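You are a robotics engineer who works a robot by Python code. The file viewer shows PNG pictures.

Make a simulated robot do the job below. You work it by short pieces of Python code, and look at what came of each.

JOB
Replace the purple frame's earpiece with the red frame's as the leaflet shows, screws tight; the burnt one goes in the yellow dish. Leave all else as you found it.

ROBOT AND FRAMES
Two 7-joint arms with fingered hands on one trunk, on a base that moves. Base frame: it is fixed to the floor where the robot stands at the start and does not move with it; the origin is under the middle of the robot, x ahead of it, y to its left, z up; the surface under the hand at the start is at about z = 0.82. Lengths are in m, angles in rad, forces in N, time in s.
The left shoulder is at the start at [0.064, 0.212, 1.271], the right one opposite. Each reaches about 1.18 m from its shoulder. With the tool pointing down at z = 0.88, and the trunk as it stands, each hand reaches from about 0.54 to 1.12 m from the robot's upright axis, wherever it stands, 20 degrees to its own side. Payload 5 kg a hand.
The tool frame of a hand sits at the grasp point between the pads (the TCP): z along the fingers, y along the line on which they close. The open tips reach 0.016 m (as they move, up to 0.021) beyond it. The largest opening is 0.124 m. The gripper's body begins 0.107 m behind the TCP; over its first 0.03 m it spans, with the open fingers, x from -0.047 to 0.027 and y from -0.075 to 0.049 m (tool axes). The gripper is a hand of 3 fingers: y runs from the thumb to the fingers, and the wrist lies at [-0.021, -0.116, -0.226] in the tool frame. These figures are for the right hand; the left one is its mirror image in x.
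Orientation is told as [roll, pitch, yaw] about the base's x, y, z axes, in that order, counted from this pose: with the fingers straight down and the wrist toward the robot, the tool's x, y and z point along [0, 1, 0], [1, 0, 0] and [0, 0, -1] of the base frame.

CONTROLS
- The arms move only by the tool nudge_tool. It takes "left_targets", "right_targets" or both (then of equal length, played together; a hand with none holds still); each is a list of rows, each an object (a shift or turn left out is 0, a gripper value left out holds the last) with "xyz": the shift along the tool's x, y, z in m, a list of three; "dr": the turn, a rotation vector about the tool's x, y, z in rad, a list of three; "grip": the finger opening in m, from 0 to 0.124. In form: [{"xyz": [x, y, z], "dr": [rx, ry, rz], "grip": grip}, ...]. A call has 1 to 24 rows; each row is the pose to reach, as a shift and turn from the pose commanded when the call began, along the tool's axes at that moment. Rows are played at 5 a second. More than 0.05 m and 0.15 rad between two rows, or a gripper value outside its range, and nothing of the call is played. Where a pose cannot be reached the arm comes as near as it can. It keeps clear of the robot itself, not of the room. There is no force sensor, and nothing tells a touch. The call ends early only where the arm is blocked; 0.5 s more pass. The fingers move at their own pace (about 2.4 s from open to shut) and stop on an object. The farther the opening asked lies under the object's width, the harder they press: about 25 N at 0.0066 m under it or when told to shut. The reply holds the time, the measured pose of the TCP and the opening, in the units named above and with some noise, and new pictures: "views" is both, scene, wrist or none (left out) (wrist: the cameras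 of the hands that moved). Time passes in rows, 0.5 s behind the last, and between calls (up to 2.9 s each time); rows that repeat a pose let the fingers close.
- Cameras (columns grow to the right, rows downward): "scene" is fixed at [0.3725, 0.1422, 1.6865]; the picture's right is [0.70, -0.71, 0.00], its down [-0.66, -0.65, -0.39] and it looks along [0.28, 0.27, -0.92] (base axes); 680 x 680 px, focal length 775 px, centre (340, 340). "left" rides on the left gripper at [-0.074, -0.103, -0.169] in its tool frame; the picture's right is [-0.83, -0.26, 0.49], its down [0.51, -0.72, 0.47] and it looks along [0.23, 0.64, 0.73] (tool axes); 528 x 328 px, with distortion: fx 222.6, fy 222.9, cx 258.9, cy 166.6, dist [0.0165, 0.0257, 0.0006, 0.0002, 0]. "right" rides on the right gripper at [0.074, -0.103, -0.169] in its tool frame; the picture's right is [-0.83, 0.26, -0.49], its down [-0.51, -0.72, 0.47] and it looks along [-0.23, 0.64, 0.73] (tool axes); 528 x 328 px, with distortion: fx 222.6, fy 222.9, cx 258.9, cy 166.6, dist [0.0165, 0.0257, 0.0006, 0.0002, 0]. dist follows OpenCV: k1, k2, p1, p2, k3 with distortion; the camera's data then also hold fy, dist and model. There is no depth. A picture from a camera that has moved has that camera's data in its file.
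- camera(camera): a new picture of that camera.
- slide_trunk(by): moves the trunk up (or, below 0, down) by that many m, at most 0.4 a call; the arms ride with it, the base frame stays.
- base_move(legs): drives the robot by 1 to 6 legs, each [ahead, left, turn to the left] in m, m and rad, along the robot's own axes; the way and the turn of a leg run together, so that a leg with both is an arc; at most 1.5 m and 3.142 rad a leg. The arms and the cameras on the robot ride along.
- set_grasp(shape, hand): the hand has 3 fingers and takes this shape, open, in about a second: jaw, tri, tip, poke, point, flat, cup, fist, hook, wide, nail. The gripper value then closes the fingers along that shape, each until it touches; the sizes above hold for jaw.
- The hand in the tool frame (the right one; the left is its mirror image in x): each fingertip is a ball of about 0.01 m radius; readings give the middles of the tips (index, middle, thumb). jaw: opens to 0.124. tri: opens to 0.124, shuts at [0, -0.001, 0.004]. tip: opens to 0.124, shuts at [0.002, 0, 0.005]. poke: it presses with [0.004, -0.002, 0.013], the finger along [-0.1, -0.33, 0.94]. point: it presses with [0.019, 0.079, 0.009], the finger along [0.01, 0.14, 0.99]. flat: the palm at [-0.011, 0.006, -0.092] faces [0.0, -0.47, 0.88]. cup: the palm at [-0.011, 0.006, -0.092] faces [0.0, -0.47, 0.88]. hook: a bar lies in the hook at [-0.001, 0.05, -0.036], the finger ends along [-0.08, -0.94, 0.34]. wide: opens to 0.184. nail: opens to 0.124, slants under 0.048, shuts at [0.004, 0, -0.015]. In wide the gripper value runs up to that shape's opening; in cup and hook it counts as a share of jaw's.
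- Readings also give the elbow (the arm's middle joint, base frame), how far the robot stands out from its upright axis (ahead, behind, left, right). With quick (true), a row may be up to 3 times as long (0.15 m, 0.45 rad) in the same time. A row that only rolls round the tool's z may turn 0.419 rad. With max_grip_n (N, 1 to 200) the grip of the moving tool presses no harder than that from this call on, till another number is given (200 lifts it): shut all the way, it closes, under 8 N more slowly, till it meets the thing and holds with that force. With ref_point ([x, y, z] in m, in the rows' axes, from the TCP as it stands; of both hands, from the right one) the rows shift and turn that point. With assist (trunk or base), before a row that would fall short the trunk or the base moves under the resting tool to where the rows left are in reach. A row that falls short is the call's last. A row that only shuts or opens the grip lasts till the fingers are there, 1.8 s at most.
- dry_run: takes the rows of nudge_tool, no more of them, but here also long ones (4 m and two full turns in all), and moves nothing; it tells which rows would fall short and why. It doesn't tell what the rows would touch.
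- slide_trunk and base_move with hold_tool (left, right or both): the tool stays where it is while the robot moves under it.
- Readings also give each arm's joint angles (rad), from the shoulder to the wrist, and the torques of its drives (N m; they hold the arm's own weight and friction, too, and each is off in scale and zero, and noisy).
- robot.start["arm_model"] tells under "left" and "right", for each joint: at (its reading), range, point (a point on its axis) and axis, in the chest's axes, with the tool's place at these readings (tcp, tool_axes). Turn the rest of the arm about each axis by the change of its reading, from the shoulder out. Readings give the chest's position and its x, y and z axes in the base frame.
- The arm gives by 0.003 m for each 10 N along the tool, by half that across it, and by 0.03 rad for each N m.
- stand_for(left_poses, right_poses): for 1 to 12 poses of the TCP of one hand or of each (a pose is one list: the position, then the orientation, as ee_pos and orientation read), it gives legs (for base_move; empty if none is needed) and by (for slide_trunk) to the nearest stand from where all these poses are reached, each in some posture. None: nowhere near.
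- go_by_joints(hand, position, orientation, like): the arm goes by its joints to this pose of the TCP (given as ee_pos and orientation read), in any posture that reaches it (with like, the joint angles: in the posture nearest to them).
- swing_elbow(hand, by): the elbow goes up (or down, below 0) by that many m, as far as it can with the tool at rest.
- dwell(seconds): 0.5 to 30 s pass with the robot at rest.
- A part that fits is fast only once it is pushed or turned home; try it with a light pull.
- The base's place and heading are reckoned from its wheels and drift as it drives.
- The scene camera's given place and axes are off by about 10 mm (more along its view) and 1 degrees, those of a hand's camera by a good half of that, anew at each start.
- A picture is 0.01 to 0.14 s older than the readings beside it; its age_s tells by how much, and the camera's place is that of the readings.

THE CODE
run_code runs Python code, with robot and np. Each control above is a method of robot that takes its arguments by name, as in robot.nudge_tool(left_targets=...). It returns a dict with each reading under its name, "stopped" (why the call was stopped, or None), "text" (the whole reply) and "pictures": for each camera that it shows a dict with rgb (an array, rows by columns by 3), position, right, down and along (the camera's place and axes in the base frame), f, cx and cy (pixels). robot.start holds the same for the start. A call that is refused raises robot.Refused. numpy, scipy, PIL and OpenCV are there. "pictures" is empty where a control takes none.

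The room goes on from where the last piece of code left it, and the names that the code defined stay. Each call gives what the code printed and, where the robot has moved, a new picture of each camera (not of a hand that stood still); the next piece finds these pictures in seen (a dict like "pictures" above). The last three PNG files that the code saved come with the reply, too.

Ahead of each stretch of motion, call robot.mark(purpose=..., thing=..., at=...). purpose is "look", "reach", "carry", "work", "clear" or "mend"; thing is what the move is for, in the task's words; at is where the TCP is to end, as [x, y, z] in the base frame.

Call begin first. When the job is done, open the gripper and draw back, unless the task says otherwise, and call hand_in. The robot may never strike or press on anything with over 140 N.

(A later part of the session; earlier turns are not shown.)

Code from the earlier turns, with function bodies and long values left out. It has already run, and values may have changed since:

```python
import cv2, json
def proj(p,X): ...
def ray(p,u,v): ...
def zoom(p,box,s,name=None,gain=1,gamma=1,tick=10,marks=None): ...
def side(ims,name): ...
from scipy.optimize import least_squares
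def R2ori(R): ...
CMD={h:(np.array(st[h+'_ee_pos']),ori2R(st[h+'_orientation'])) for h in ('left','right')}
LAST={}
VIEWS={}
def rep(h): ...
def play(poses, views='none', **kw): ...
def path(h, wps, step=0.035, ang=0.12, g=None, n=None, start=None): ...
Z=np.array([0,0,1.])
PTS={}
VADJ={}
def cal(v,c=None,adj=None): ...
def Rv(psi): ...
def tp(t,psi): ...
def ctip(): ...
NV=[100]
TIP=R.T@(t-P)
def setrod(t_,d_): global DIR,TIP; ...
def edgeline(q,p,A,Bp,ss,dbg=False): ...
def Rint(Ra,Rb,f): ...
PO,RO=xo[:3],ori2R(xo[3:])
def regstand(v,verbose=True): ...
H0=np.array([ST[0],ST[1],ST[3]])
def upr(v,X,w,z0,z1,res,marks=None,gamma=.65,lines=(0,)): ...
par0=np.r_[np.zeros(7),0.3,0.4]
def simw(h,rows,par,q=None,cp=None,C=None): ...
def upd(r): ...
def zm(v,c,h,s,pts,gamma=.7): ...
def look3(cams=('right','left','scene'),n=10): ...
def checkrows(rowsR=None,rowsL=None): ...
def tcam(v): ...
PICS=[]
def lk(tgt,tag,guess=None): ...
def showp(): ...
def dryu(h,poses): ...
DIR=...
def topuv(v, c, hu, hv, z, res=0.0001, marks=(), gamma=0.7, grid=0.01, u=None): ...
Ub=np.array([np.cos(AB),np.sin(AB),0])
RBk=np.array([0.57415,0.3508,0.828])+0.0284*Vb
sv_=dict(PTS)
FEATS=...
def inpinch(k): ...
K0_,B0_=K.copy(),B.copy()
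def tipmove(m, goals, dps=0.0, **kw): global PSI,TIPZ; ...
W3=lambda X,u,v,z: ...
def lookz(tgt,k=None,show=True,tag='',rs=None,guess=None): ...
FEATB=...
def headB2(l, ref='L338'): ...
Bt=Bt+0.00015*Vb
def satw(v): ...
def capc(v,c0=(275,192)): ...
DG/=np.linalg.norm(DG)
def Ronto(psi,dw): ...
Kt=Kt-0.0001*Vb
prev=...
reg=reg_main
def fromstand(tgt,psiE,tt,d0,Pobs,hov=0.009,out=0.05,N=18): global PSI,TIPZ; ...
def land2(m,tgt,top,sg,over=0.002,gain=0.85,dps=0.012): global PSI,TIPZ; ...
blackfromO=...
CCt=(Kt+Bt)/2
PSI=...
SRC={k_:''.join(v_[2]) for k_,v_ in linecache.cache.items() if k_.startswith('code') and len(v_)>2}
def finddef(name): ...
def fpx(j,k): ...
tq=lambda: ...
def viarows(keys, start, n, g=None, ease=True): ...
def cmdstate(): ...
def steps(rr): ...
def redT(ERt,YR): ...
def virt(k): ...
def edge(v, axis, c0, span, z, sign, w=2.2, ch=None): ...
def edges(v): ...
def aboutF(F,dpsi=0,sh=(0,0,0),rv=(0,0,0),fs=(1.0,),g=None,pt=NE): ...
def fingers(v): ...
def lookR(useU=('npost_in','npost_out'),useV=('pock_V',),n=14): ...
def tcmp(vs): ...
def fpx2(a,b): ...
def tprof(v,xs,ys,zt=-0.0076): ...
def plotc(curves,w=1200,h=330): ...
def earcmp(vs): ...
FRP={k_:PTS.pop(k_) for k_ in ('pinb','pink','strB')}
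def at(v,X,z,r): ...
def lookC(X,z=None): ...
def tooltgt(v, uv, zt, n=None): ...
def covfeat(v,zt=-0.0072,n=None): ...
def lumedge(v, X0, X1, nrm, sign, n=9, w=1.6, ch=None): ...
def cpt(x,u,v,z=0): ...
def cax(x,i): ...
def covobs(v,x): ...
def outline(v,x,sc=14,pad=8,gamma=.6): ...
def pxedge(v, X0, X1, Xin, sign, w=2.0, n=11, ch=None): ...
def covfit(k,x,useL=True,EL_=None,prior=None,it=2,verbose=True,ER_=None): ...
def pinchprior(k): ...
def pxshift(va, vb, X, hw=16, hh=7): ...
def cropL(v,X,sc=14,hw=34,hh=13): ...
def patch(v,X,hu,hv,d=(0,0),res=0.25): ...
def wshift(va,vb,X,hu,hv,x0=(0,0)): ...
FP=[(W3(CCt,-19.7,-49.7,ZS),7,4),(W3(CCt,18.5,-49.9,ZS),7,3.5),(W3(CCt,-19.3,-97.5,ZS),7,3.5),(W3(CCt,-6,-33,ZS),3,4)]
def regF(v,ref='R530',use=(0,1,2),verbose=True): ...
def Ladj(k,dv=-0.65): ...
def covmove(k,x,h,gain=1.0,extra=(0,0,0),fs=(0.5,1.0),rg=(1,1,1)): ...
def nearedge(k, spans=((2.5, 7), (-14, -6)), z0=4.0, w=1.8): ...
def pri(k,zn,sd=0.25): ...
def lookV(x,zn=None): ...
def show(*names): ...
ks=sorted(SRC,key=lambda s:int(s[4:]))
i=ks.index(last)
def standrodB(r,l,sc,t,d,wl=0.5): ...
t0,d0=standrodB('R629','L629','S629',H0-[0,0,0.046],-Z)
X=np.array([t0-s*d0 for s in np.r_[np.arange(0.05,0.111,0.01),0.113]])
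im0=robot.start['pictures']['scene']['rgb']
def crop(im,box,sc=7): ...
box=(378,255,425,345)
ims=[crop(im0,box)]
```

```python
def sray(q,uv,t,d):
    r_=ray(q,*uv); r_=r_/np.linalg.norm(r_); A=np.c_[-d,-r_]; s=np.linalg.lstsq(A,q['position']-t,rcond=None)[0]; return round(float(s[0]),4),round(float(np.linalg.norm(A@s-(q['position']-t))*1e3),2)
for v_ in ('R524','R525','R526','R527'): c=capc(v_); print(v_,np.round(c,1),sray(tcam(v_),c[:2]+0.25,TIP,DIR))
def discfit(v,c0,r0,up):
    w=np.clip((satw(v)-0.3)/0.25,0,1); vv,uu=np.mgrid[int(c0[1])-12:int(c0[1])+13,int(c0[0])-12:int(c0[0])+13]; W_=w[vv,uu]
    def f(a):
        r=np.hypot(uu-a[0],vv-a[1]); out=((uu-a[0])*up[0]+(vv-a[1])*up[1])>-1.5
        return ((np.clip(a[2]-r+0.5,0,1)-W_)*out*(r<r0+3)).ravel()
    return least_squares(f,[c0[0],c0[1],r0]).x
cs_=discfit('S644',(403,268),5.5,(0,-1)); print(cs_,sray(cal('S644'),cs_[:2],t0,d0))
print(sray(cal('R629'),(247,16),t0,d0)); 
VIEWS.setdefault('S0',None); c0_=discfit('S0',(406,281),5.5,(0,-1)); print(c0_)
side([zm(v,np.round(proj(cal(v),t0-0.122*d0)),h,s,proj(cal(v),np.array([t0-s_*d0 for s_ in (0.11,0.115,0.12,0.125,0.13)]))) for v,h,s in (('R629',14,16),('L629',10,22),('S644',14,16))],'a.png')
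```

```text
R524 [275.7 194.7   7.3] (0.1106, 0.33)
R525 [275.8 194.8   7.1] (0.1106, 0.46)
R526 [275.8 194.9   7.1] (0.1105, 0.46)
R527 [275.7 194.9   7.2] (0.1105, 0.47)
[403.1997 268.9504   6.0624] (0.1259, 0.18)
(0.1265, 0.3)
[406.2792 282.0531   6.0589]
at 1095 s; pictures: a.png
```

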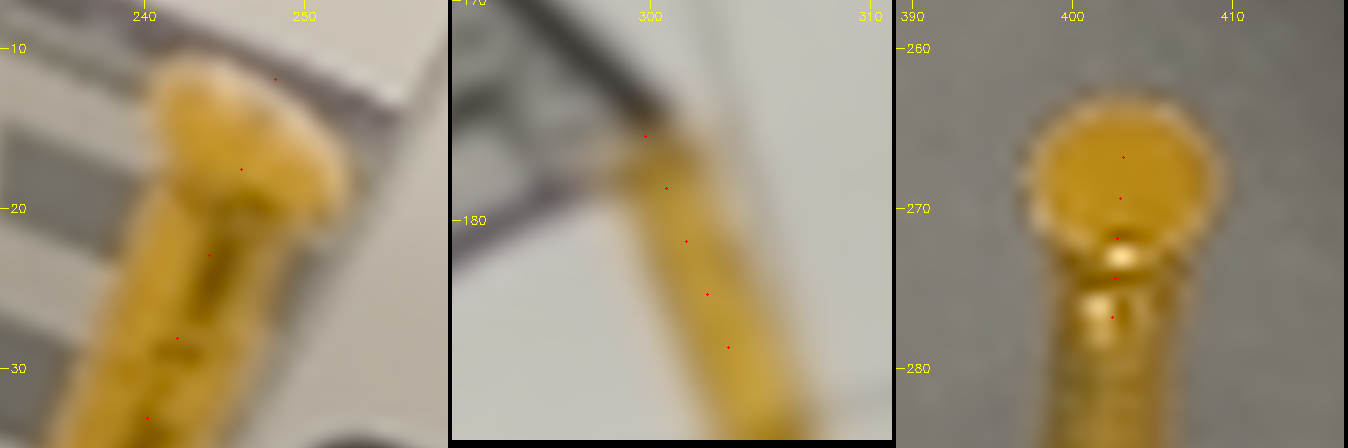

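```python
t0=t0-0.0156*d0
print(FEATS); print(FEATB); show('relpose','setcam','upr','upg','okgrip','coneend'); print(K0_,B0_)
print(finddef('headfine3')[-1][1][:300])
print([ (a,b) for a,b in finddef('Bt')][-3:]); print([ (a,b) for a,b in finddef('Kt')][-3:])
side([zoom(VIEWS['L468'],(150,200,528,328),3,gamma=.7,tick=20)],'a.png'); side([zoom(VIEWS['L449'],(150,200,528,328),3,gamma=.7,tick=20)],'b.png')
```

```text
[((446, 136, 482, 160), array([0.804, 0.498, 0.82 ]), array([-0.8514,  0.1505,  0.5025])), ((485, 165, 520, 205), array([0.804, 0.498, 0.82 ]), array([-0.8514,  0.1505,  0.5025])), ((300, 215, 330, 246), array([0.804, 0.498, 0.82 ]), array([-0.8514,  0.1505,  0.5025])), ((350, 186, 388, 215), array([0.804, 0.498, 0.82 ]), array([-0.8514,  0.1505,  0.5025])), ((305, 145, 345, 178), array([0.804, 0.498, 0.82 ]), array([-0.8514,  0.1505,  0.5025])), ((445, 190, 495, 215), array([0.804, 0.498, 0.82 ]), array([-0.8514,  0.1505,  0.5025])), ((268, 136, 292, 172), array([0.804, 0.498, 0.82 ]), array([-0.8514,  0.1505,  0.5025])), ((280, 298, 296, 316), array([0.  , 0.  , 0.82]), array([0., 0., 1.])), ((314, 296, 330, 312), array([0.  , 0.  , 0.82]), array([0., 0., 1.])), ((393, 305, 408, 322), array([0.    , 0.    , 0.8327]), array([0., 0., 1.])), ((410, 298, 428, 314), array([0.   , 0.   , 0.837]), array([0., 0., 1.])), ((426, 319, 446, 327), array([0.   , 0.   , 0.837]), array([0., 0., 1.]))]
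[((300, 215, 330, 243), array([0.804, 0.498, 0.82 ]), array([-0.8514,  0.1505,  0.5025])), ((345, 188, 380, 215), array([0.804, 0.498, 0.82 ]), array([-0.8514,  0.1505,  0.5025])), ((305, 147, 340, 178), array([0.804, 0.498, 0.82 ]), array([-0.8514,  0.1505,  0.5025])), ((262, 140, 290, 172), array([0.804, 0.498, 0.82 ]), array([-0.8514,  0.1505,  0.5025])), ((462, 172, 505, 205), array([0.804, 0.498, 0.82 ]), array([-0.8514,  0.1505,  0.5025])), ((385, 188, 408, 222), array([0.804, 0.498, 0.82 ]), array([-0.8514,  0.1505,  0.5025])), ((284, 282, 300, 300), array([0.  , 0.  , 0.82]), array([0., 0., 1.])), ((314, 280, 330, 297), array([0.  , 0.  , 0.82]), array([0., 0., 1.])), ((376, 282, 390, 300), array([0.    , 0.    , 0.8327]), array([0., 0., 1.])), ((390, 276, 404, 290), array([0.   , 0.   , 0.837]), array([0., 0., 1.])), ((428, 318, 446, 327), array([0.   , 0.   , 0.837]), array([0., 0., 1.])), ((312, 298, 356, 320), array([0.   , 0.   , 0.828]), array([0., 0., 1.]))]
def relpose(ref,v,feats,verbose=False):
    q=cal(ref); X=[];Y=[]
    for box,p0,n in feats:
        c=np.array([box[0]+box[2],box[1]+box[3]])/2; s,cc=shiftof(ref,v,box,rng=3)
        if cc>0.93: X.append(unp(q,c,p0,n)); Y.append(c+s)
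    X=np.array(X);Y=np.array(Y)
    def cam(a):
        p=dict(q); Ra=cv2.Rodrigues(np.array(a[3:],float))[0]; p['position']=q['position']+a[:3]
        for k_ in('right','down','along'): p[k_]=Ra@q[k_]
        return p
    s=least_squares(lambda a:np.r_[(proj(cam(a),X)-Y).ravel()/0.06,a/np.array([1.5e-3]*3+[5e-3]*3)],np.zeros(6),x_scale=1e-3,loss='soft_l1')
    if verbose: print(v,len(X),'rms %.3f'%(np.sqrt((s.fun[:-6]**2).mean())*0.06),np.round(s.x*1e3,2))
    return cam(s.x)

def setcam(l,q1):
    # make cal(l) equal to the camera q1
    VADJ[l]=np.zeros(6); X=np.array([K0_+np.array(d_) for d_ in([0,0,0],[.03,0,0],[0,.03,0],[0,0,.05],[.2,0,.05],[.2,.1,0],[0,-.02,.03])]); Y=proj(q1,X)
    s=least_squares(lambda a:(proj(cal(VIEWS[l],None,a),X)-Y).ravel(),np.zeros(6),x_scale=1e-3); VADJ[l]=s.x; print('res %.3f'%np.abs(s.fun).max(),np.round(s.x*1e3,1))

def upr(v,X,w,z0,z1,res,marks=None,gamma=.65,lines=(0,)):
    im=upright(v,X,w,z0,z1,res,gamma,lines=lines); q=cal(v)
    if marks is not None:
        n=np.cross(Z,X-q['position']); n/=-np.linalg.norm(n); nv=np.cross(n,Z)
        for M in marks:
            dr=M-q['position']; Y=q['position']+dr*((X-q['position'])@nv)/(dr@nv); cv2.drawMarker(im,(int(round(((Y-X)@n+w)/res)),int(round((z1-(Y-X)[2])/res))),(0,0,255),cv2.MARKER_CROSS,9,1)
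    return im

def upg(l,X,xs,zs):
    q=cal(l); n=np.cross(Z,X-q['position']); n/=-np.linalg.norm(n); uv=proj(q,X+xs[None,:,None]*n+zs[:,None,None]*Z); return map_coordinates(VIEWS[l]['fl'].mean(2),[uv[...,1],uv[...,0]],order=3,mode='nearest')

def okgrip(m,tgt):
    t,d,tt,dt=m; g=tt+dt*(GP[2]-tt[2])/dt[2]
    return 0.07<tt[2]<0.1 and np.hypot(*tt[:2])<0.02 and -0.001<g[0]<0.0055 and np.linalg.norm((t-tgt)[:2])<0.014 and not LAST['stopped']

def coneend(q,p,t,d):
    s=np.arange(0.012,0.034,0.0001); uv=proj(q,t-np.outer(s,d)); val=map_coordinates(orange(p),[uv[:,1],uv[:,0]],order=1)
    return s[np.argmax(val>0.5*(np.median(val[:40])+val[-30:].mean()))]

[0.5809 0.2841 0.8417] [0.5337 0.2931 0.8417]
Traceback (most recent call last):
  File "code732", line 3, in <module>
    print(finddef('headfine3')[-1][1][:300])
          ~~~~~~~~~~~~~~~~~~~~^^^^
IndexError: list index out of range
at 1095 s; pictures: none, as the robot has not moved
```

```python
PTS['brass']=sv_['brass'].copy(); PTS['black']=sv_['black'].copy(); PTS.update(FRP)
Bt_old,Kt_old=Bt.copy(),Kt.copy(); Bt=W3(CCt,-23.55,0.2,0); Kt=W3(CCt,24.45,0.1,0)
PTS['pinb']=W3(Bt,0,-10,-0.2); PTS['pink']=W3(Kt,0,-10,-0.2); PTS.pop('strB')
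GP=np.array([0.0014,-0.0008,0.004]); GP2=GP.copy(); setrod(np.array([0.0004,-0.0049,0.086]),DG); TIPZ=TIP.copy()
RG=Ronto(7.2,d0); bias0=np.array([0.0013,-0.0002,-0.0025]); Pg=t0-0.0825*d0-RG@np.array([0.0012,-0.0005,0.004])-bias0; Pov=Pg-0.054*d0
P0,R0_=CMD['right']; rowsR=path('right',[(P0+[0.03,0.014,0.06],Rint(R0_,RG,0.3)),(Pov+[-0.04,-0.02,0.004],Rint(R0_,RG,0.8)),(Pov,RG)],step=0.028)
print(len(rowsR),np.round(R2ori(RG),2),np.round([x[0] for x in rowsR],3).tolist()); c=checkrows(rowsR,None); txt=dryu('right',rowsR); print(txt)
down=[(Pov+(Pg-Pov)*f,RG,g) for f,g in zip((0.05,0.15,0.3,0.48,0.66,0.82,0.94,1,1),(0.1,0.085,0.07,0.058,0.046,0.036,0.031,0.03,0.03))]
if c>0.02 and 'every row' in txt:
    robot.mark(purpose='reach',thing='screwdriver',at=[float(x) for x in Pg])
    r=play({'right':rowsR}); r=upd(robot.set_grasp(shape='tip',hand='right')); print(r['stopped'],LAST['right_finger_gap'])
    r=play({'right':down},max_grip_n=5); rep('right')
    k=look3(('right','left'),12); reg('R%d'%k); tt,dt,g=inpinch(k); print(LAST['right_fingertips'],LAST['right_finger_gap'],np.round(capc('R%d'%k),1),np.round(capc('R447'),1))
    side([zoom(VIEWS['R%d'%k_],(225,175,290,235),7,gamma=.7,tick=10,marks=proj(tcam('R%d'%k_),GP)) for k_ in(447,k)]+[zoom(VIEWS['L%d'%k],(275,160,335,220),7,gamma=.7)],'a.png')
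```

```text
9 [-0.02  0.02  0.92] [[0.567, 0.292, 0.894], [0.576, 0.296, 0.913], [0.588, 0.302, 0.933], [0.603, 0.311, 0.952], [0.621, 0.325, 0.972], [0.641, 0.339, 0.986], [0.661, 0.351, 0.989], [0.68, 0.361, 0.988], [0.695, 0.368, 0.985]]
hands 0.122 room R [0.092 0.322 0.071] L [0.025 0.587 0.071] err 0.000 0.000 end R [ 2.18 -0.04 -1.93  1.31 -1.64  0.7  -2.59  1.33] L [-0.26  0.64  0.26  2.06  0.42  0.43  0.47  0.95]
every row is in reach
None 0.1104
right t 1100.3 pos [0.6968 0.3609 0.9307] ori [-0.016, 0.015, 0.92] err mm [ 2.7 -2.6 -0.1] rot mrad [ 1. -2.  3.] gap 0.0328 elbow [0.4899, -0.134, 1.2934] 
   q [2.086, -0.026, -1.93, 1.299, -1.745, 0.686, -2.566] tau [46.57, 1.72, 17.74, -4.36, -0.05, -0.97, 0.39] stopped None
R645 ['hole1', 'hole2', 'sp4', 'sp5', 'sp6'] n 5 rms 0.10 [-0.6  2.  -2.7 -0.   0.1  2.2]
645 tool tip [ 0.3 -5.4 86.2] dir [-0.014 -0.063  0.998] at pinch [ 1.44 -0.27] pinchx [1.71, 1.12] true-cmd [ 1.3 -0.5 -2.6]
[[0.0028, 0.0242, 0.0047], [-0.0125, -0.0035, -0.0563], [-0.0003, -0.0261, 0.0025]] 0.0328 [274.2 195.6   7. ] [274.3 194.2   7.1]
at 1100 s; pictures: scene, right, a.png
```

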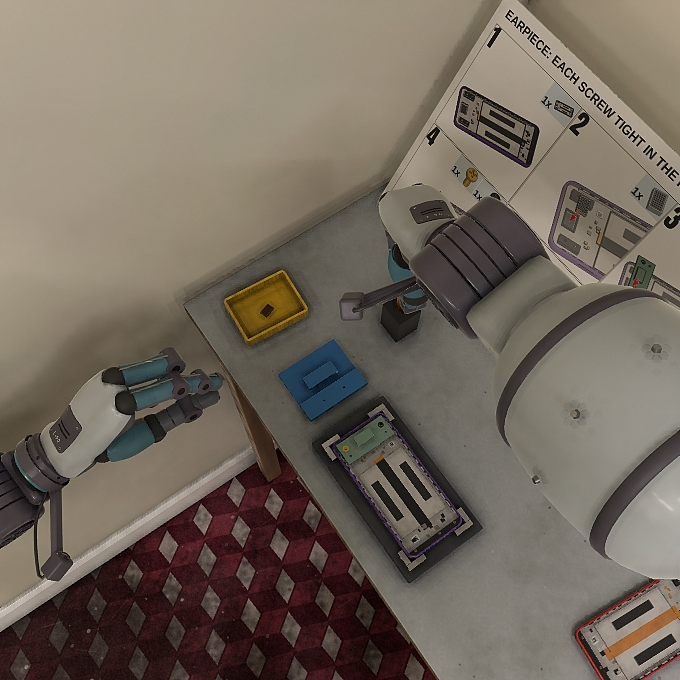

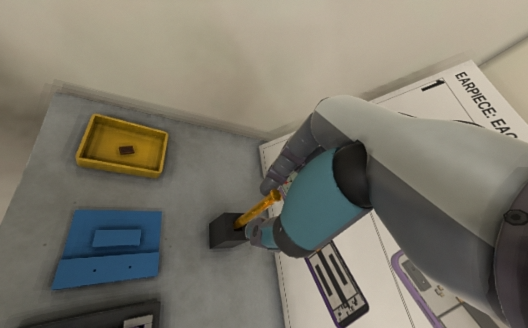

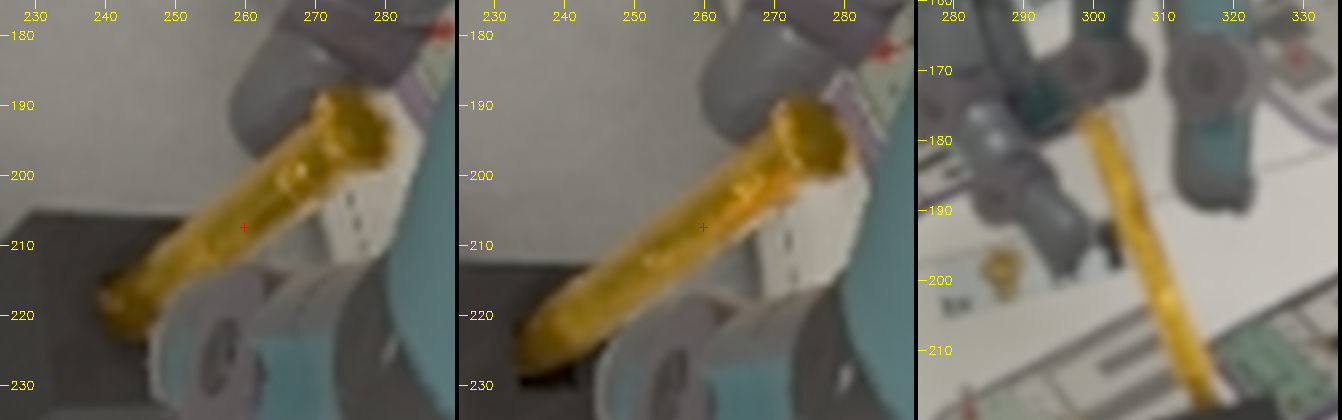

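```python
P0,R0_=CMD['right']; P1=P0+R0_@np.array([0.0004,0.0008,0])
r=play({'right':[(P1,R0_,0.021),(P1,R0_,0.0)]},max_grip_n=5); print(LAST['right_fingertips'],LAST['right_finger_gap'])
r=play({'right':[(P1,R0_,0.0)]},max_grip_n=11); print(LAST['right_fingertips'],LAST['right_finger_gap'])
k=look3(n=12); reg('R%d'%k)
tt,dt,g=inpinch(k); print([np.round(capc('R%d'%k_),1) for k_ in(402,448,501,517,k)])
side([zoom(VIEWS['R%d'%k_],(225,175,290,235),7,gamma=.7,tick=10,marks=proj(tcam('R%d'%k_),GP)) for k_ in(517,k)]+[zoom(VIEWS['L%d'%k],(275,160,335,220),7,gamma=.7)],'a.png')
VADJ['S%d'%k]=np.zeros(6); side([topuv('S%d'%k,W3(CCt,0,-4,0),0.036,0.020,0.8417,res=8e-5,u=Ub,grid=0.002,gamma=.7),topuv('S0',W3(CCt,0,-4,0),0.036,0.020,0.8417,res=8e-5,u=Ub,grid=0.002,gamma=.7)],'b.png')
```

```text
[[0.0026, 0.0107, 0.0045], [-0.0132, -0.0054, -0.0631], [0.0004, -0.0139, 0.0037]] 0.0055
[[0.0027, 0.0101, 0.0055], [-0.0133, -0.003, -0.0706], [0.0004, -0.0139, 0.0037]] 0.0046
R646 ['hole1', 'hole2', 'sp4', 'sp5', 'sp6'] n 5 rms 0.08 [ 0.5  1.7 -2.9 -0.  -0.   1.2]
646 tool tip [-0.6 -6.6 86. ] dir [-0.014 -0.063  0.998] at pinch [ 0.54 -1.45] pinchx [0.91, 0.28] true-cmd [ 1.2  0.1 -2.8]
[array([276.5, 194.5,   7. ]), array([274.8, 194.5,   7.3]), array([275.3, 197.2,   7.2]), array([275.8, 194.5,   7.3]), array([275.5, 196.7,   7.1])]
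at 1104 s; pictures: scene, right, a.png, b.png
```

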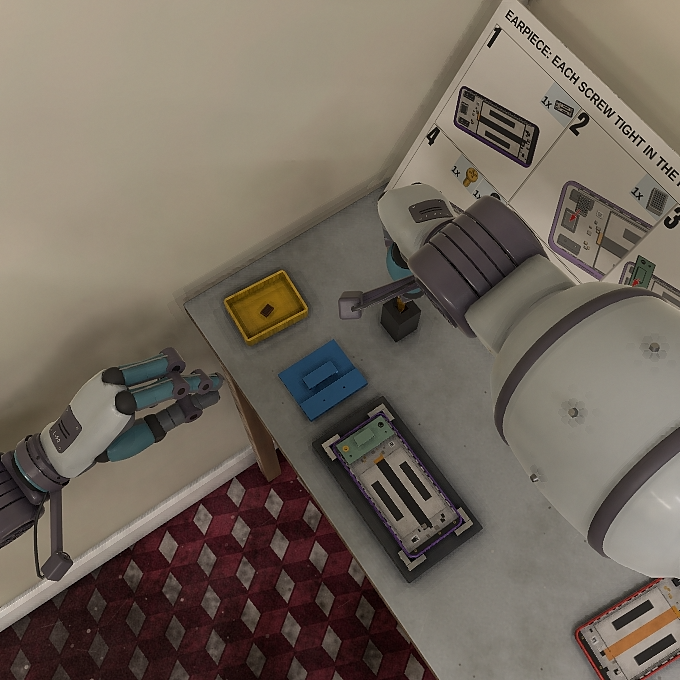

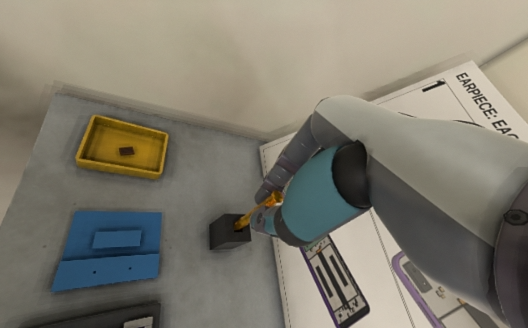

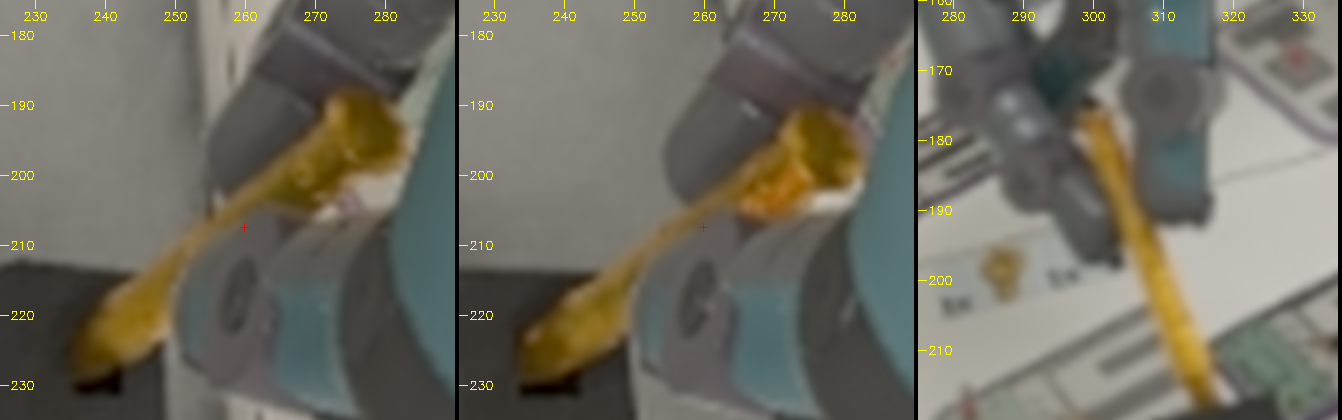

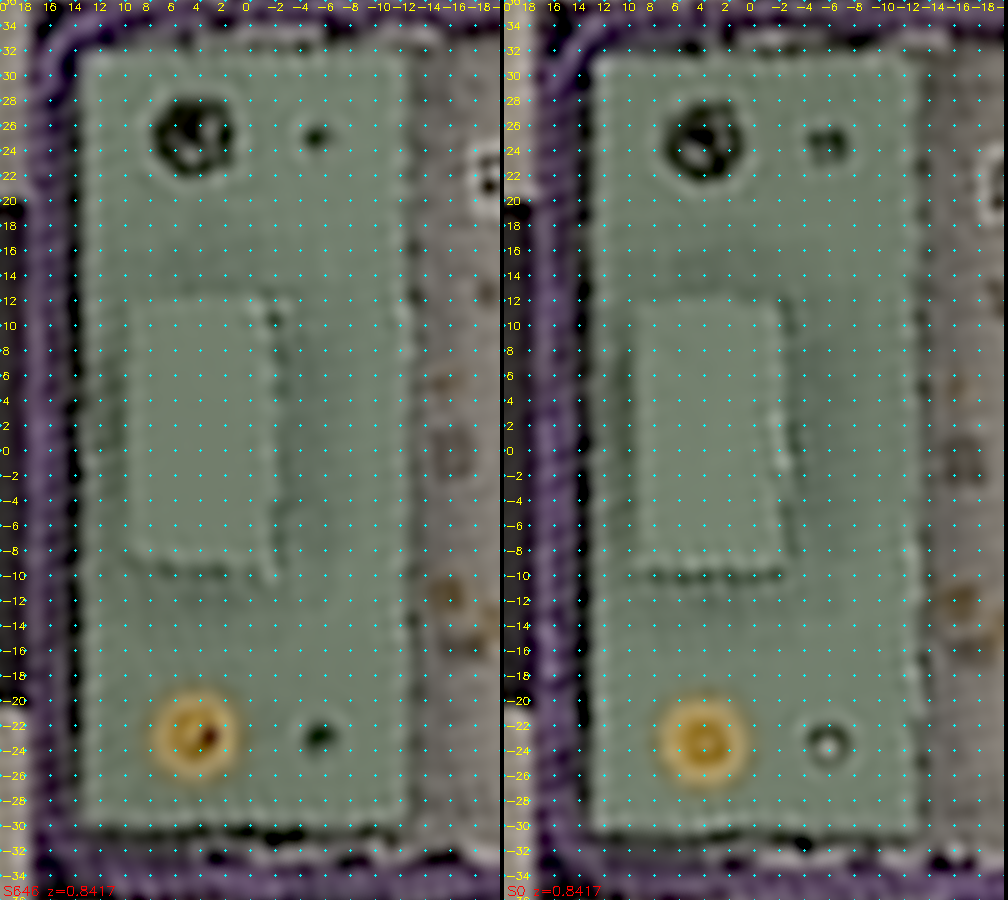

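```python
print(VADJ.get('S0'),VIEWS['S0']['position'],VIEWS['S646']['position'])
for nm,X_,hu,hv in (('clamp near',W3(CCt,-36,14,-3),8,8),('clamp far',W3(CCt,36,14,-3),7,7),('rest hole',PTS['hole1'],5,5),('dish',W3(RBk,0,70,0),8,8),('strip A',FP[0][0],7,5),('strip B',FP[1][0],7,5),('cover near corner',W3(CCt,-30,-15,0),3.5,3.5),('cover far corner',W3(CCt,30,-15,0),3,3),('ring',W3(CCt,-23.5,0,0),5,5),('black',W3(CCt,24.5,0,0),5,5)):
    print(nm,[wshift(a_,'S646',X_,hu,hv).tolist() for a_ in ('S0',)])
```

```text
None [0.3725 0.1422 1.6865] [0.3725 0.1422 1.6865]
clamp near [[-0.01, 0.02, 0.24]]
clamp far [[0.14, 0.18, 0.63]]
rest hole [[0.1, -0.03, 0.25]]
dish [[0.01, -0.04, 0.25]]
strip A [[0.44, 0.48, 0.44]]
strip B [[0.51, 0.53, 0.54]]
cover near corner [[0.44, 0.27, 0.74]]
cover far corner [[0.59, 0.88, 0.36]]
ring [[0.6, 0.46, 0.63]]
black [[0.47, 0.61, 0.62]]
at 1104 s; pictures: none, as the robot has not moved
```

```python
def settargets(du,dv):
    global Bt,Kt
    Bt=W3(B0_,du,dv,0); Kt=W3(K0_,du,dv,0); PTS['brass']=Bt.copy(); PTS['black']=Kt.copy(); PTS['pinb']=W3(Bt,0,-10,-0.2); PTS['pink']=W3(Kt,0,-10,-0.2)
settargets(0.49,0.5)
GP=np.array([0.0012,-0.0018,0.004]); GP2=GP.copy(); LR='L468'; FEATL=FEATB
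fromstand(Bt,7.3,np.array([-0.0002,-0.0068,0.086]),d0,PO,N=13)
PICS.clear(); m=lk(Bt,'over'); l='L%d'%(NV[0]+100); headB2(l); showp(); print(LAST['right_fingertips'],LAST['stopped'])
side([upr('L522',Bt_old,0.006,-0.002,0.006,2.5e-5,None,lines=(0,)),upr(l,Bt,0.006,-0.002,0.006,2.5e-5,None,lines=(0,)),upr(l,Kt,0.006,-0.002,0.006,2.5e-5,None,lines=(0,))],'b.png')
side([topuv('R%d'%(NV[0]+100),Bt,0.012,0.014,0.8417,res=5e-5,u=Ub,grid=0.002,gamma=.7)],'c.png')
```

```text
hands 0.042 room R [0.091 0.322 0.11 ] L [0.024 0.587 0.024] err 0.000 0.000 end R [ 2.14  0.2  -1.95  1.88 -2.17  0.69 -2.11  1.32] L [0.16 0.6  0.06 1.93 0.41 0.21 0.42 0.88]
over   647 t1108 psi 7.30 tip [1.1 1.  6.8] tool [-0.4 -6.7 87.4] pinch [ 0.5 -1.2] bias [ 1.9 -0.2 -3.6] lean [-0.011 -0.001] el 1.31 q6 0.69
L647 head-ring (shade) [0.06 0.05] 0.892 by colour x 0.02 ring [0.53 0.02]
[[0.0027, 0.0101, 0.0055], [-0.013, -0.0025, -0.0708], [0.0011, -0.0134, 0.0024]] None
at 1108 s; pictures: scene, right, left, a.png, b.png, c.png
```

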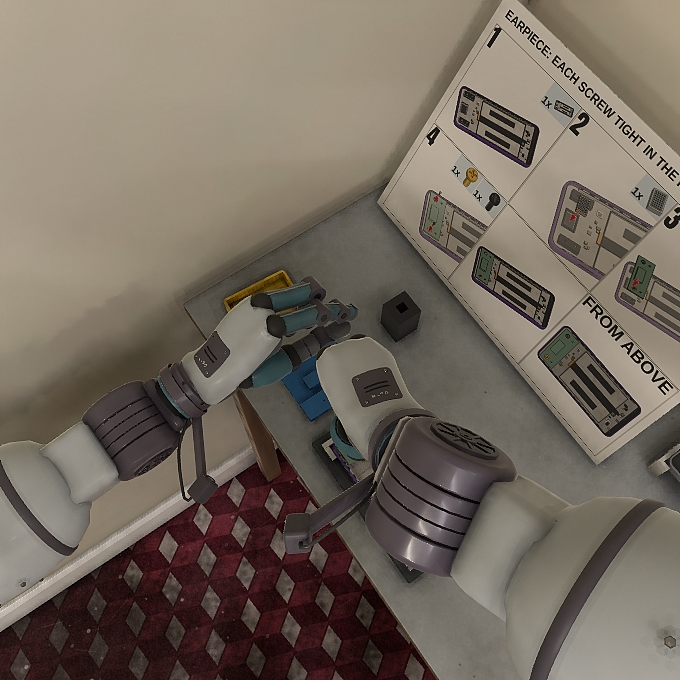

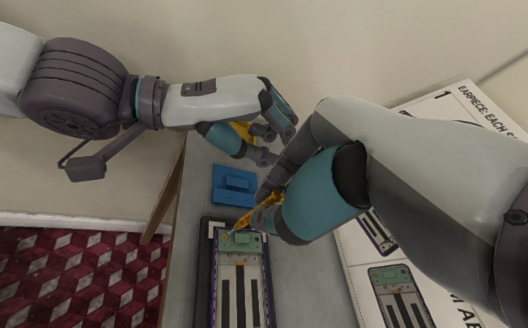

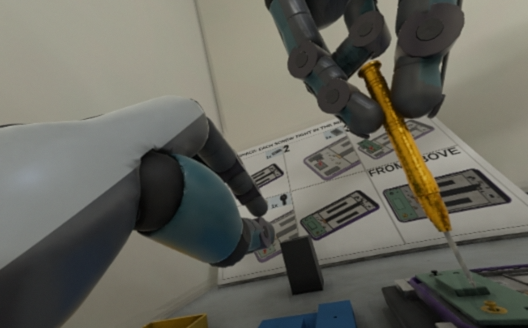

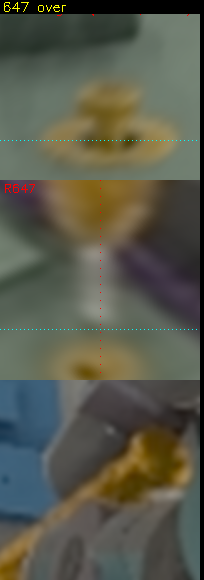

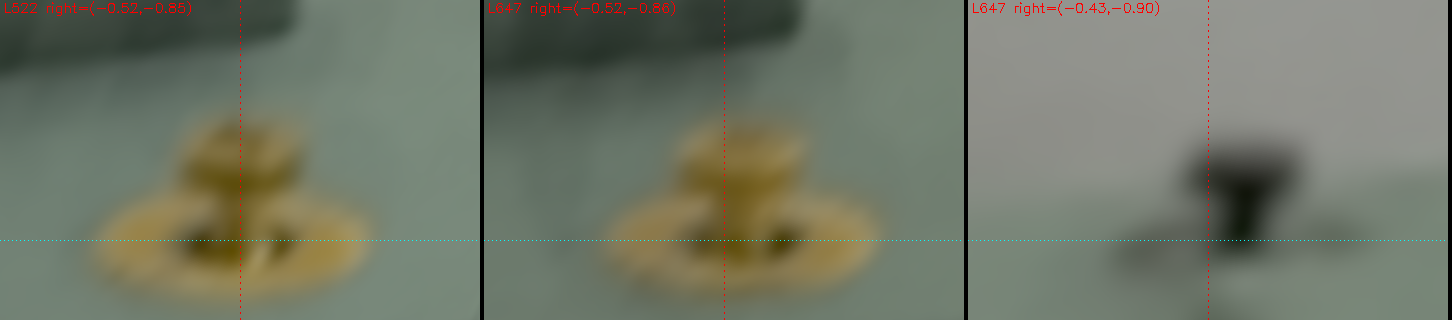

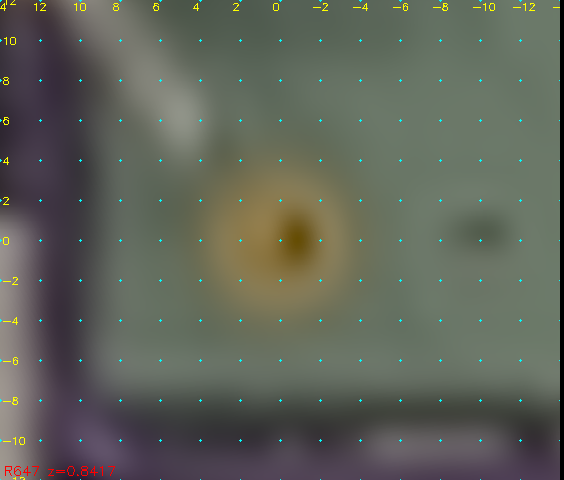

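```python
def setB(X):
    global Bt
    Bt=X.copy(); PTS['brass']=Bt.copy(); PTS['pinb']=W3(Bt,0,-10,-0.2)
def setK(X):
    global Kt
    Kt=X.copy(); PTS['black']=Kt.copy(); PTS['pink']=W3(Kt,0,-10,-0.2)
sh_=0.0005*np.array([-0.52,-0.86,0]); setB(Bt+sh_); setK(Kt+sh_)
m=lookz(Bt,k=647,show=False); headB2('L647')
cp=np.array(LAST['chest position']); C_=np.array(LAST['chest axes']).T
setrod(m[2],m[3]); c0=ctip()-[0,0,0.006]; rows=[tp(c0,p) for p in np.arange(7.3,1.85,-0.095)]; o=simw('right',rows,par0); print(np.round(o[::8,:9],2)); checkrows(rows,None)
robot.mark(purpose='work',thing='brass screw',at=[float(x) for x in tp(Bt+[0,0,0.0023],7.25)[0]])
PICS.clear(); m=land2(m,Bt,0.0023,-1,over=0.0016); l='L%d'%(NV[0]+100); headB2(l); blackfromO(l); showp()
```

```text
647 t 1108.0 psi 7.30 9 rms 0.12 [-0.3  1.9 -2.5 -0.   0.1  1.5] 
  tip-tgt [1.43 1.34 6.89] lean [-0.012 -0.001] tip in tool [-0.5 -6.6 87.3] at pinch [ 0.4 -1. ] true-cmd [ 2.1 -0.5 -3.6] gap 0.0043
L647 head-ring (shade) [-0.03  0.06] 0.892 by colour x -0.07 ring [0.12 0.01]
[[ 2.12  0.2  -1.94  1.88 -2.2   0.71 -2.11  1.31  0.  ]
 [ 2.03  0.08 -1.84  1.91 -2.37  1.37 -1.38  1.27  0.  ]
 [ 1.97 -0.11 -1.78  1.7  -2.16  1.86 -0.83  1.24  0.  ]
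 [ 2.01 -0.27 -1.83  1.37 -1.69  2.01 -0.25  1.26  0.  ]
 [ 2.04 -0.34 -1.91  1.07 -1.19  1.98  0.27  1.27  0.  ]
 [ 2.03 -0.26 -1.92  0.99 -0.83  1.78  0.85  1.26  0.  ]
 [ 2.03 -0.04 -1.88  1.21 -0.69  1.32  1.44  1.27  0.  ]
 [ 2.16  0.12 -2.01  1.55 -0.72  0.66  2.09  1.32  0.  ]]
hands 0.026 room R [0.057 0.322 0.111] L [0.049 0.587 0.03 ] err 0.002 0.000 end R [ 2.19  0.13 -2.05  1.59 -0.73  0.57  2.19  1.34] L [0.17 0.6  0.05 1.93 0.4  0.21 0.42 0.88]
land   648 t1109 psi 7.25 tip [1.4 1.1 1.9] tool [-1.5 -5.7 88.7] pinch [-0.2 -0.1] bias [ 1.6  0.2 -1.1] lean [0.    0.002] el 1.30 q6 0.74
L648 head-ring (shade) [0.13 0.05] 0.842 by colour x -0.01 ring [0.02 0.02]
L648 black head-frame px [-0.3  0.1] 0.997 0.985
at 1109 s; pictures: scene, right, a.png
```

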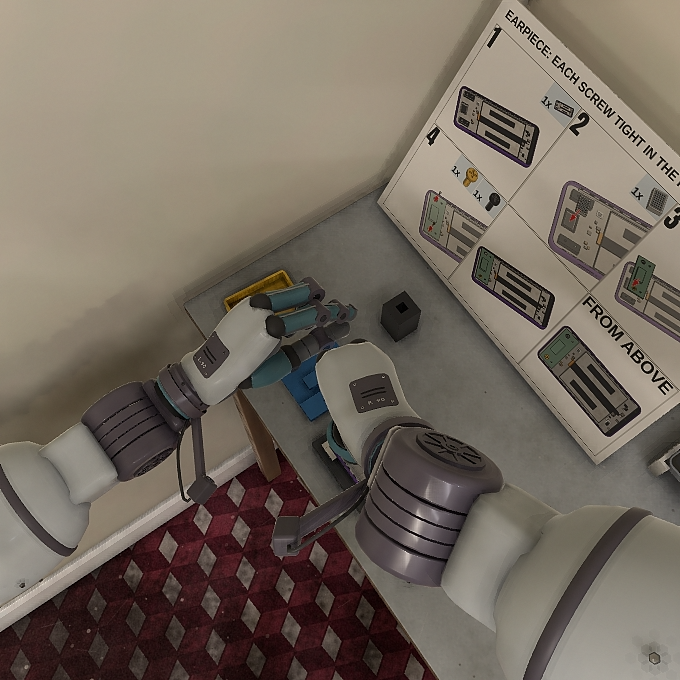

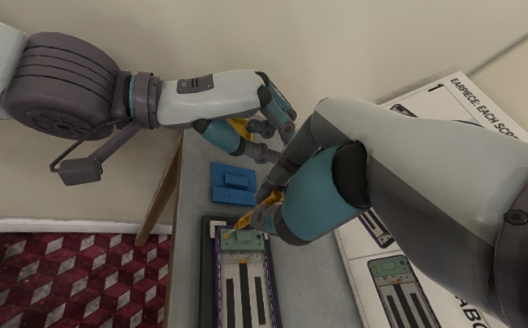

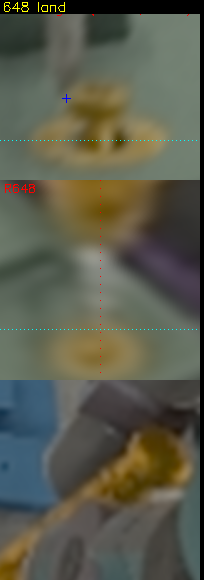

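```python
def reland(m,tgt,top,over,up=0.0036,gain=1.0,dps=-0.008):
    t=m[0]; e=(tgt-t)*gain; e[2]=0; zf=tgt[2]+top-over-t[2]; U_=np.array([0,0,1.]); up=up+max(0,tgt[2]+top-t[2])
    tipmove(m,[t+U_*up*0.8,t+e+U_*up,t+e+U_*(up+zf)*0.5,t+e+U_*(zf+0.0007),t+e+U_*zf],dps=dps); return lk(tgt,'land',tgt+[0,0,top])
robot.mark(purpose='mend',thing='brass screw',at=[float(x) for x in tp(Bt+[0,0,0.0023],7.2)[0]])
PICS.clear(); m=reland(m,Bt,0.0023,0.0012); l='L%d'%(NV[0]+100); headB2(l); showp()
side([upr('L523',Bt_old,0.006,-0.002,0.012,2.5e-5,None,lines=(0,)),upr(l,Bt,0.006,-0.002,0.012,2.5e-5,None,lines=(0,))],'b.png')
```

```text
land   649 t1111 psi 7.21 tip [-3.3 -1.2  0.2] tool [-0.5 -7.7 87.8] pinch [ 0.8 -0.9] bias [ 0.3  0.  -2.8] lean [-0.008 -0.01 ] el 1.30 q6 0.78
L649 head-ring (shade) [0.43 0.15] 0.696 by colour x 0.33 ring [-0.14  0.03]
at 1111 s; pictures: scene, a.png, b.png
```

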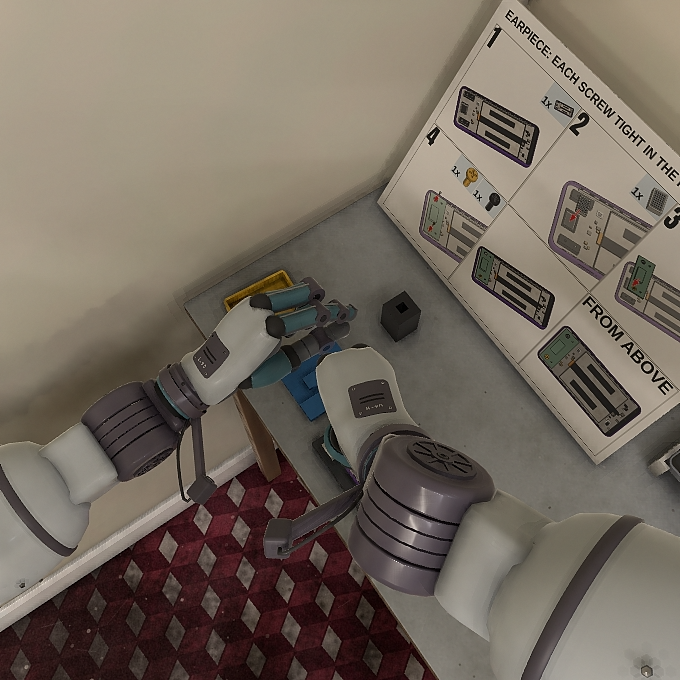

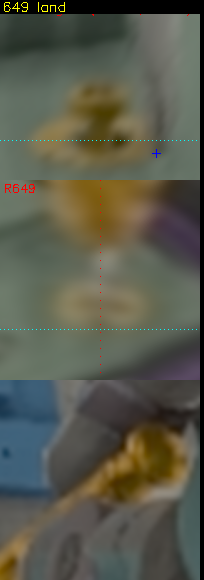

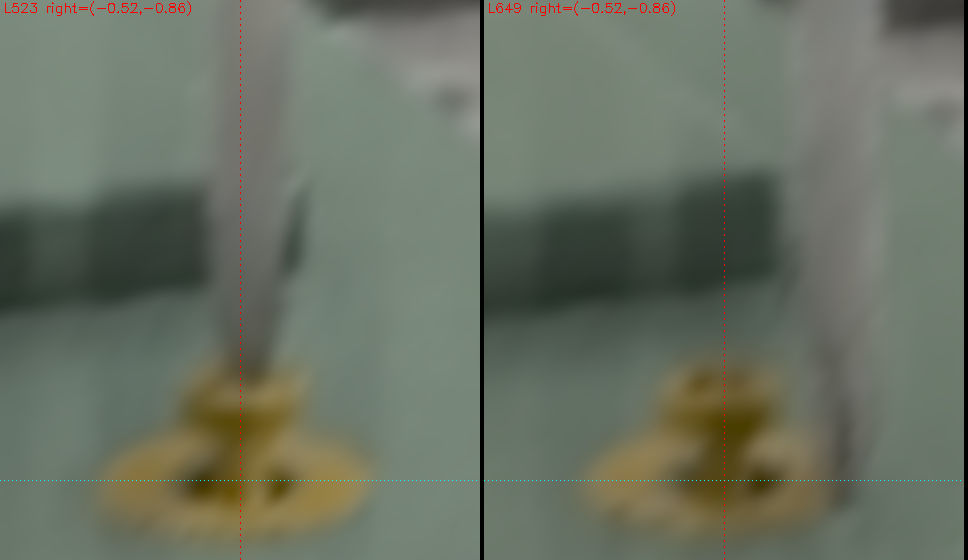

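```python
ttf=np.array([-0.0005,-0.0068,0.0874]); setrod(ttf,ttf-np.array([0.0005,-0.001,0.004])); TIPZ=TIP.copy()
c0=ctip(); b_=np.array([0.0016,0.0,-0.0018]); g=Bt+[0.0002,0,0.0023+0.0018]-b_; print(np.round((c0-Bt)*1e3,1),np.round((g-Bt)*1e3,1))
p0=PSI; pts=[(c0+[0,0,0.004],p0),(np.r_[c0[:2]+[0.001,0],g[2]+0.004],p0+0.02),(g+[0.0025,0,0.0045],p0+0.04),(g+[0.001,0,0.002],p0+0.025),(g,p0+0.01)]
r=play({'right':[tp(*x) for x in pts]}); PSI=p0+0.01
PICS.clear(); m=lk(Bt,'hover'); l='L%d'%(NV[0]+100); headB2(l); showp()
side([upr('L523',Bt_old,0.006,-0.002,0.012,2.5e-5,None,lines=(0,)),upr(l,Bt,0.006,-0.002,0.012,2.5e-5,[m[0]],lines=(0,))],'b.png')
```

```text
[-3.1 -0.6  3.4] [-1.4  0.   5.9]
hover  650 t1112 psi 7.22 tip [-1.9 -0.6  2.3] tool [-0.4 -7.9 88.1] pinch [ 0.7 -0.6] bias [ 0.3  0.2 -2.8] lean [-0.014 -0.013] el 1.30 q6 0.77
L650 head-ring (shade) [-0.04  0.05] 0.614 by colour x -0.08 ring [0.1  0.04]
at 1112 s; pictures: scene, a.png, b.png
```

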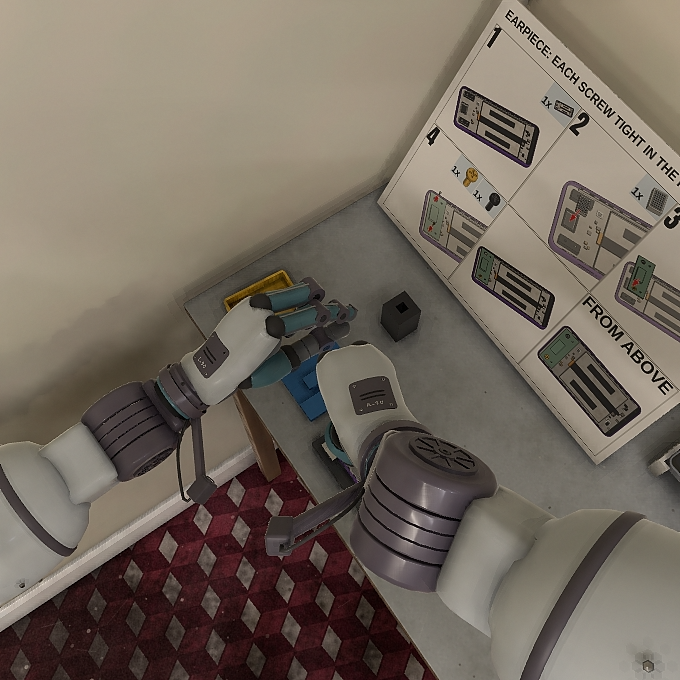

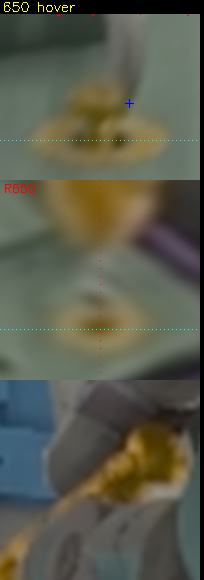

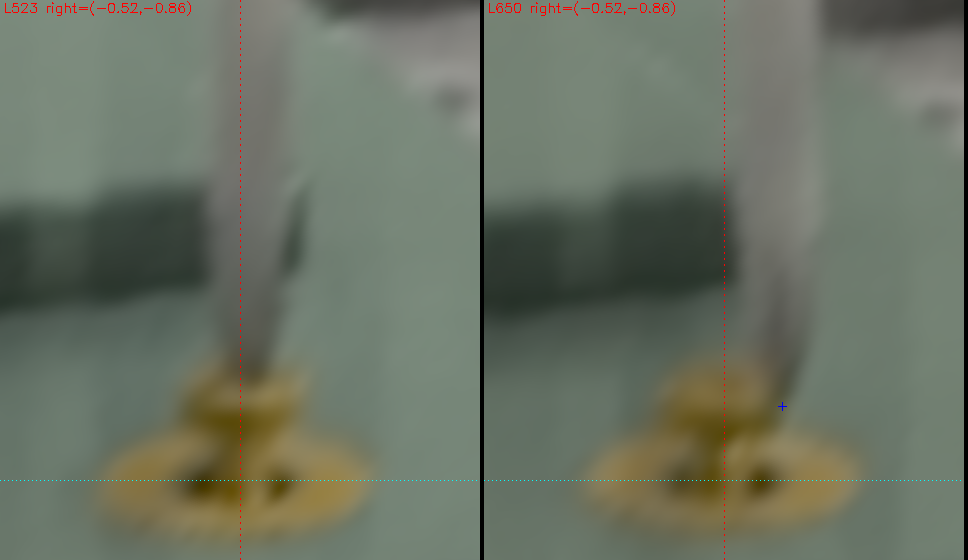

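```python
def reland(m,tgt,top,over,up=0.004,gain=1.0,dps=-0.006):
    global PSI,TIPZ
    t,d,tt,dt=m; P0,R0_=CMD['right']; c=P0+R0_@tt; setrod(tt,dt); TIPZ=TIP.copy(); e=(tgt-t)*gain; e[2]=0; zf=tgt[2]+top-over-t[2]; up=max(up+tgt[2]+top-t[2],0.002); R1=Rv(PSI+5*dps); rows=[]
    for i,(f,z) in enumerate(((0,up*0.85),(0.8,up+0.001),(1,(up+zf)*0.6),(1,zf+0.0008),(1,zf))):
        Rr=Rint(R0_,R1,(i+1)/5); rows.append((c+e*f+[0,0,z]-Rr@tt,Rr,None))
    r=play({'right':rows}); PSI+=5*dps; return lk(tgt,'land',tgt+[0,0,max(top,top-over)])
PICS.clear(); m=reland(m,Bt,0.0023,-0.0010); l='L%d'%(NV[0]+100); headB2(l); showp()
side([upr('L523',Bt_old,0.006,-0.002,0.012,2.5e-5,None,lines=(0,)),upr(l,Bt,0.006,-0.002,0.012,2.5e-5,[m[0]],lines=(0,))],'b.png')
```

```text
land   651 t1113 psi 7.19 tip [ 1.1 -0.5  3.5] tool [-0.1 -8.  87.7] pinch [ 0.7 -0.6] bias [ 1.8 -0.4 -3. ] lean [-0.006  0.001] el 1.30 q6 0.80
L651 head-ring (shade) [-0.02  0.08] 0.945 by colour x 0.01 ring [0.08 0.03]
at 1113 s; pictures: scene, a.png, b.png
```

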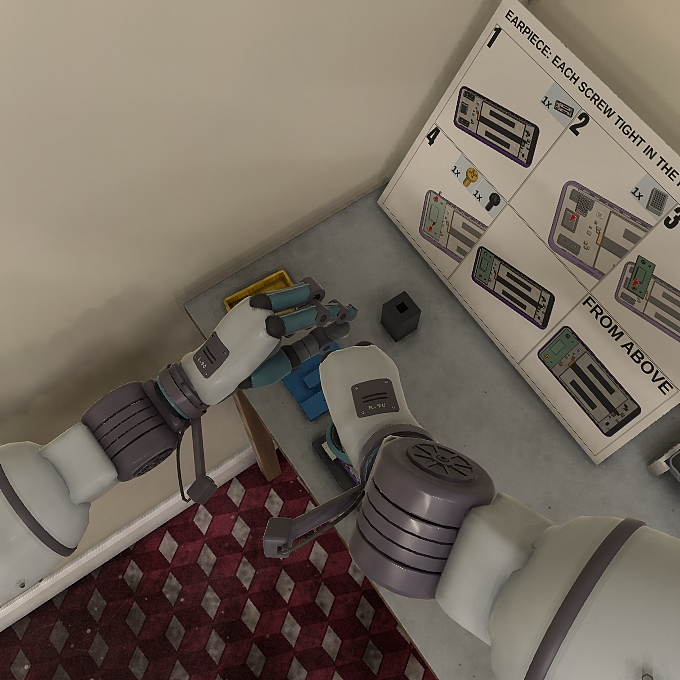

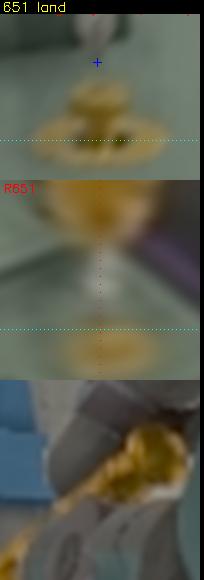

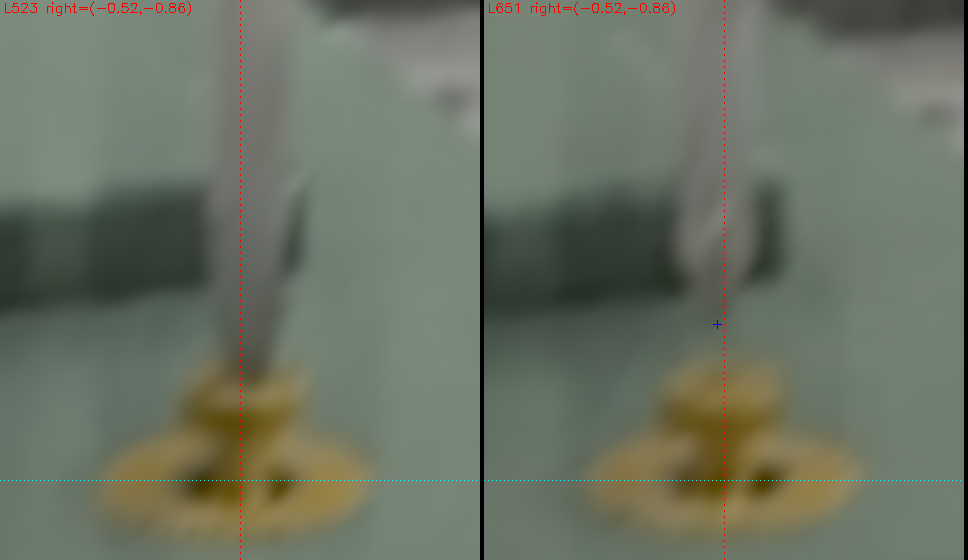

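```python
robot.mark(purpose='work',thing='brass screw',at=[float(x) for x in tp(Bt+[0,0,0.0023],7.19)[0]])
t=m[0]; PICS.clear(); tipmove(m,[t+[0.0001,0.0001,-z*1e-3] for z in (0.8,1.8,3.0)]); m=lk(Bt,'land',Bt+[0,0,0.0023]); l='L%d'%(NV[0]+100); headB2(l); showp(); print(tq())
side([upr('L523',Bt_old,0.006,-0.002,0.012,2.5e-5,None,lines=(0,)),upr(l,Bt,0.006,-0.002,0.012,2.5e-5,[m[0]],lines=(0,))],'b.png')
```

```text
land   652 t1114 psi 7.19 tip [ 1.3 -0.9  2.1] tool [-0.3 -8.1 87.4] pinch [ 0.6 -0.4] bias [ 1.7 -0.7 -1.7] lean [-0.007 -0.002] el 1.29 q6 0.79
L652 head-ring (shade) [ 0.08 -0.02] 0.890 by colour x 0.04 ring [ 0.03 -0.02]
[38.81, 1.29, 17.14, -1.56, -0.49, -0.34, 0.3]
at 1114 s; pictures: scene, a.png, b.png
```

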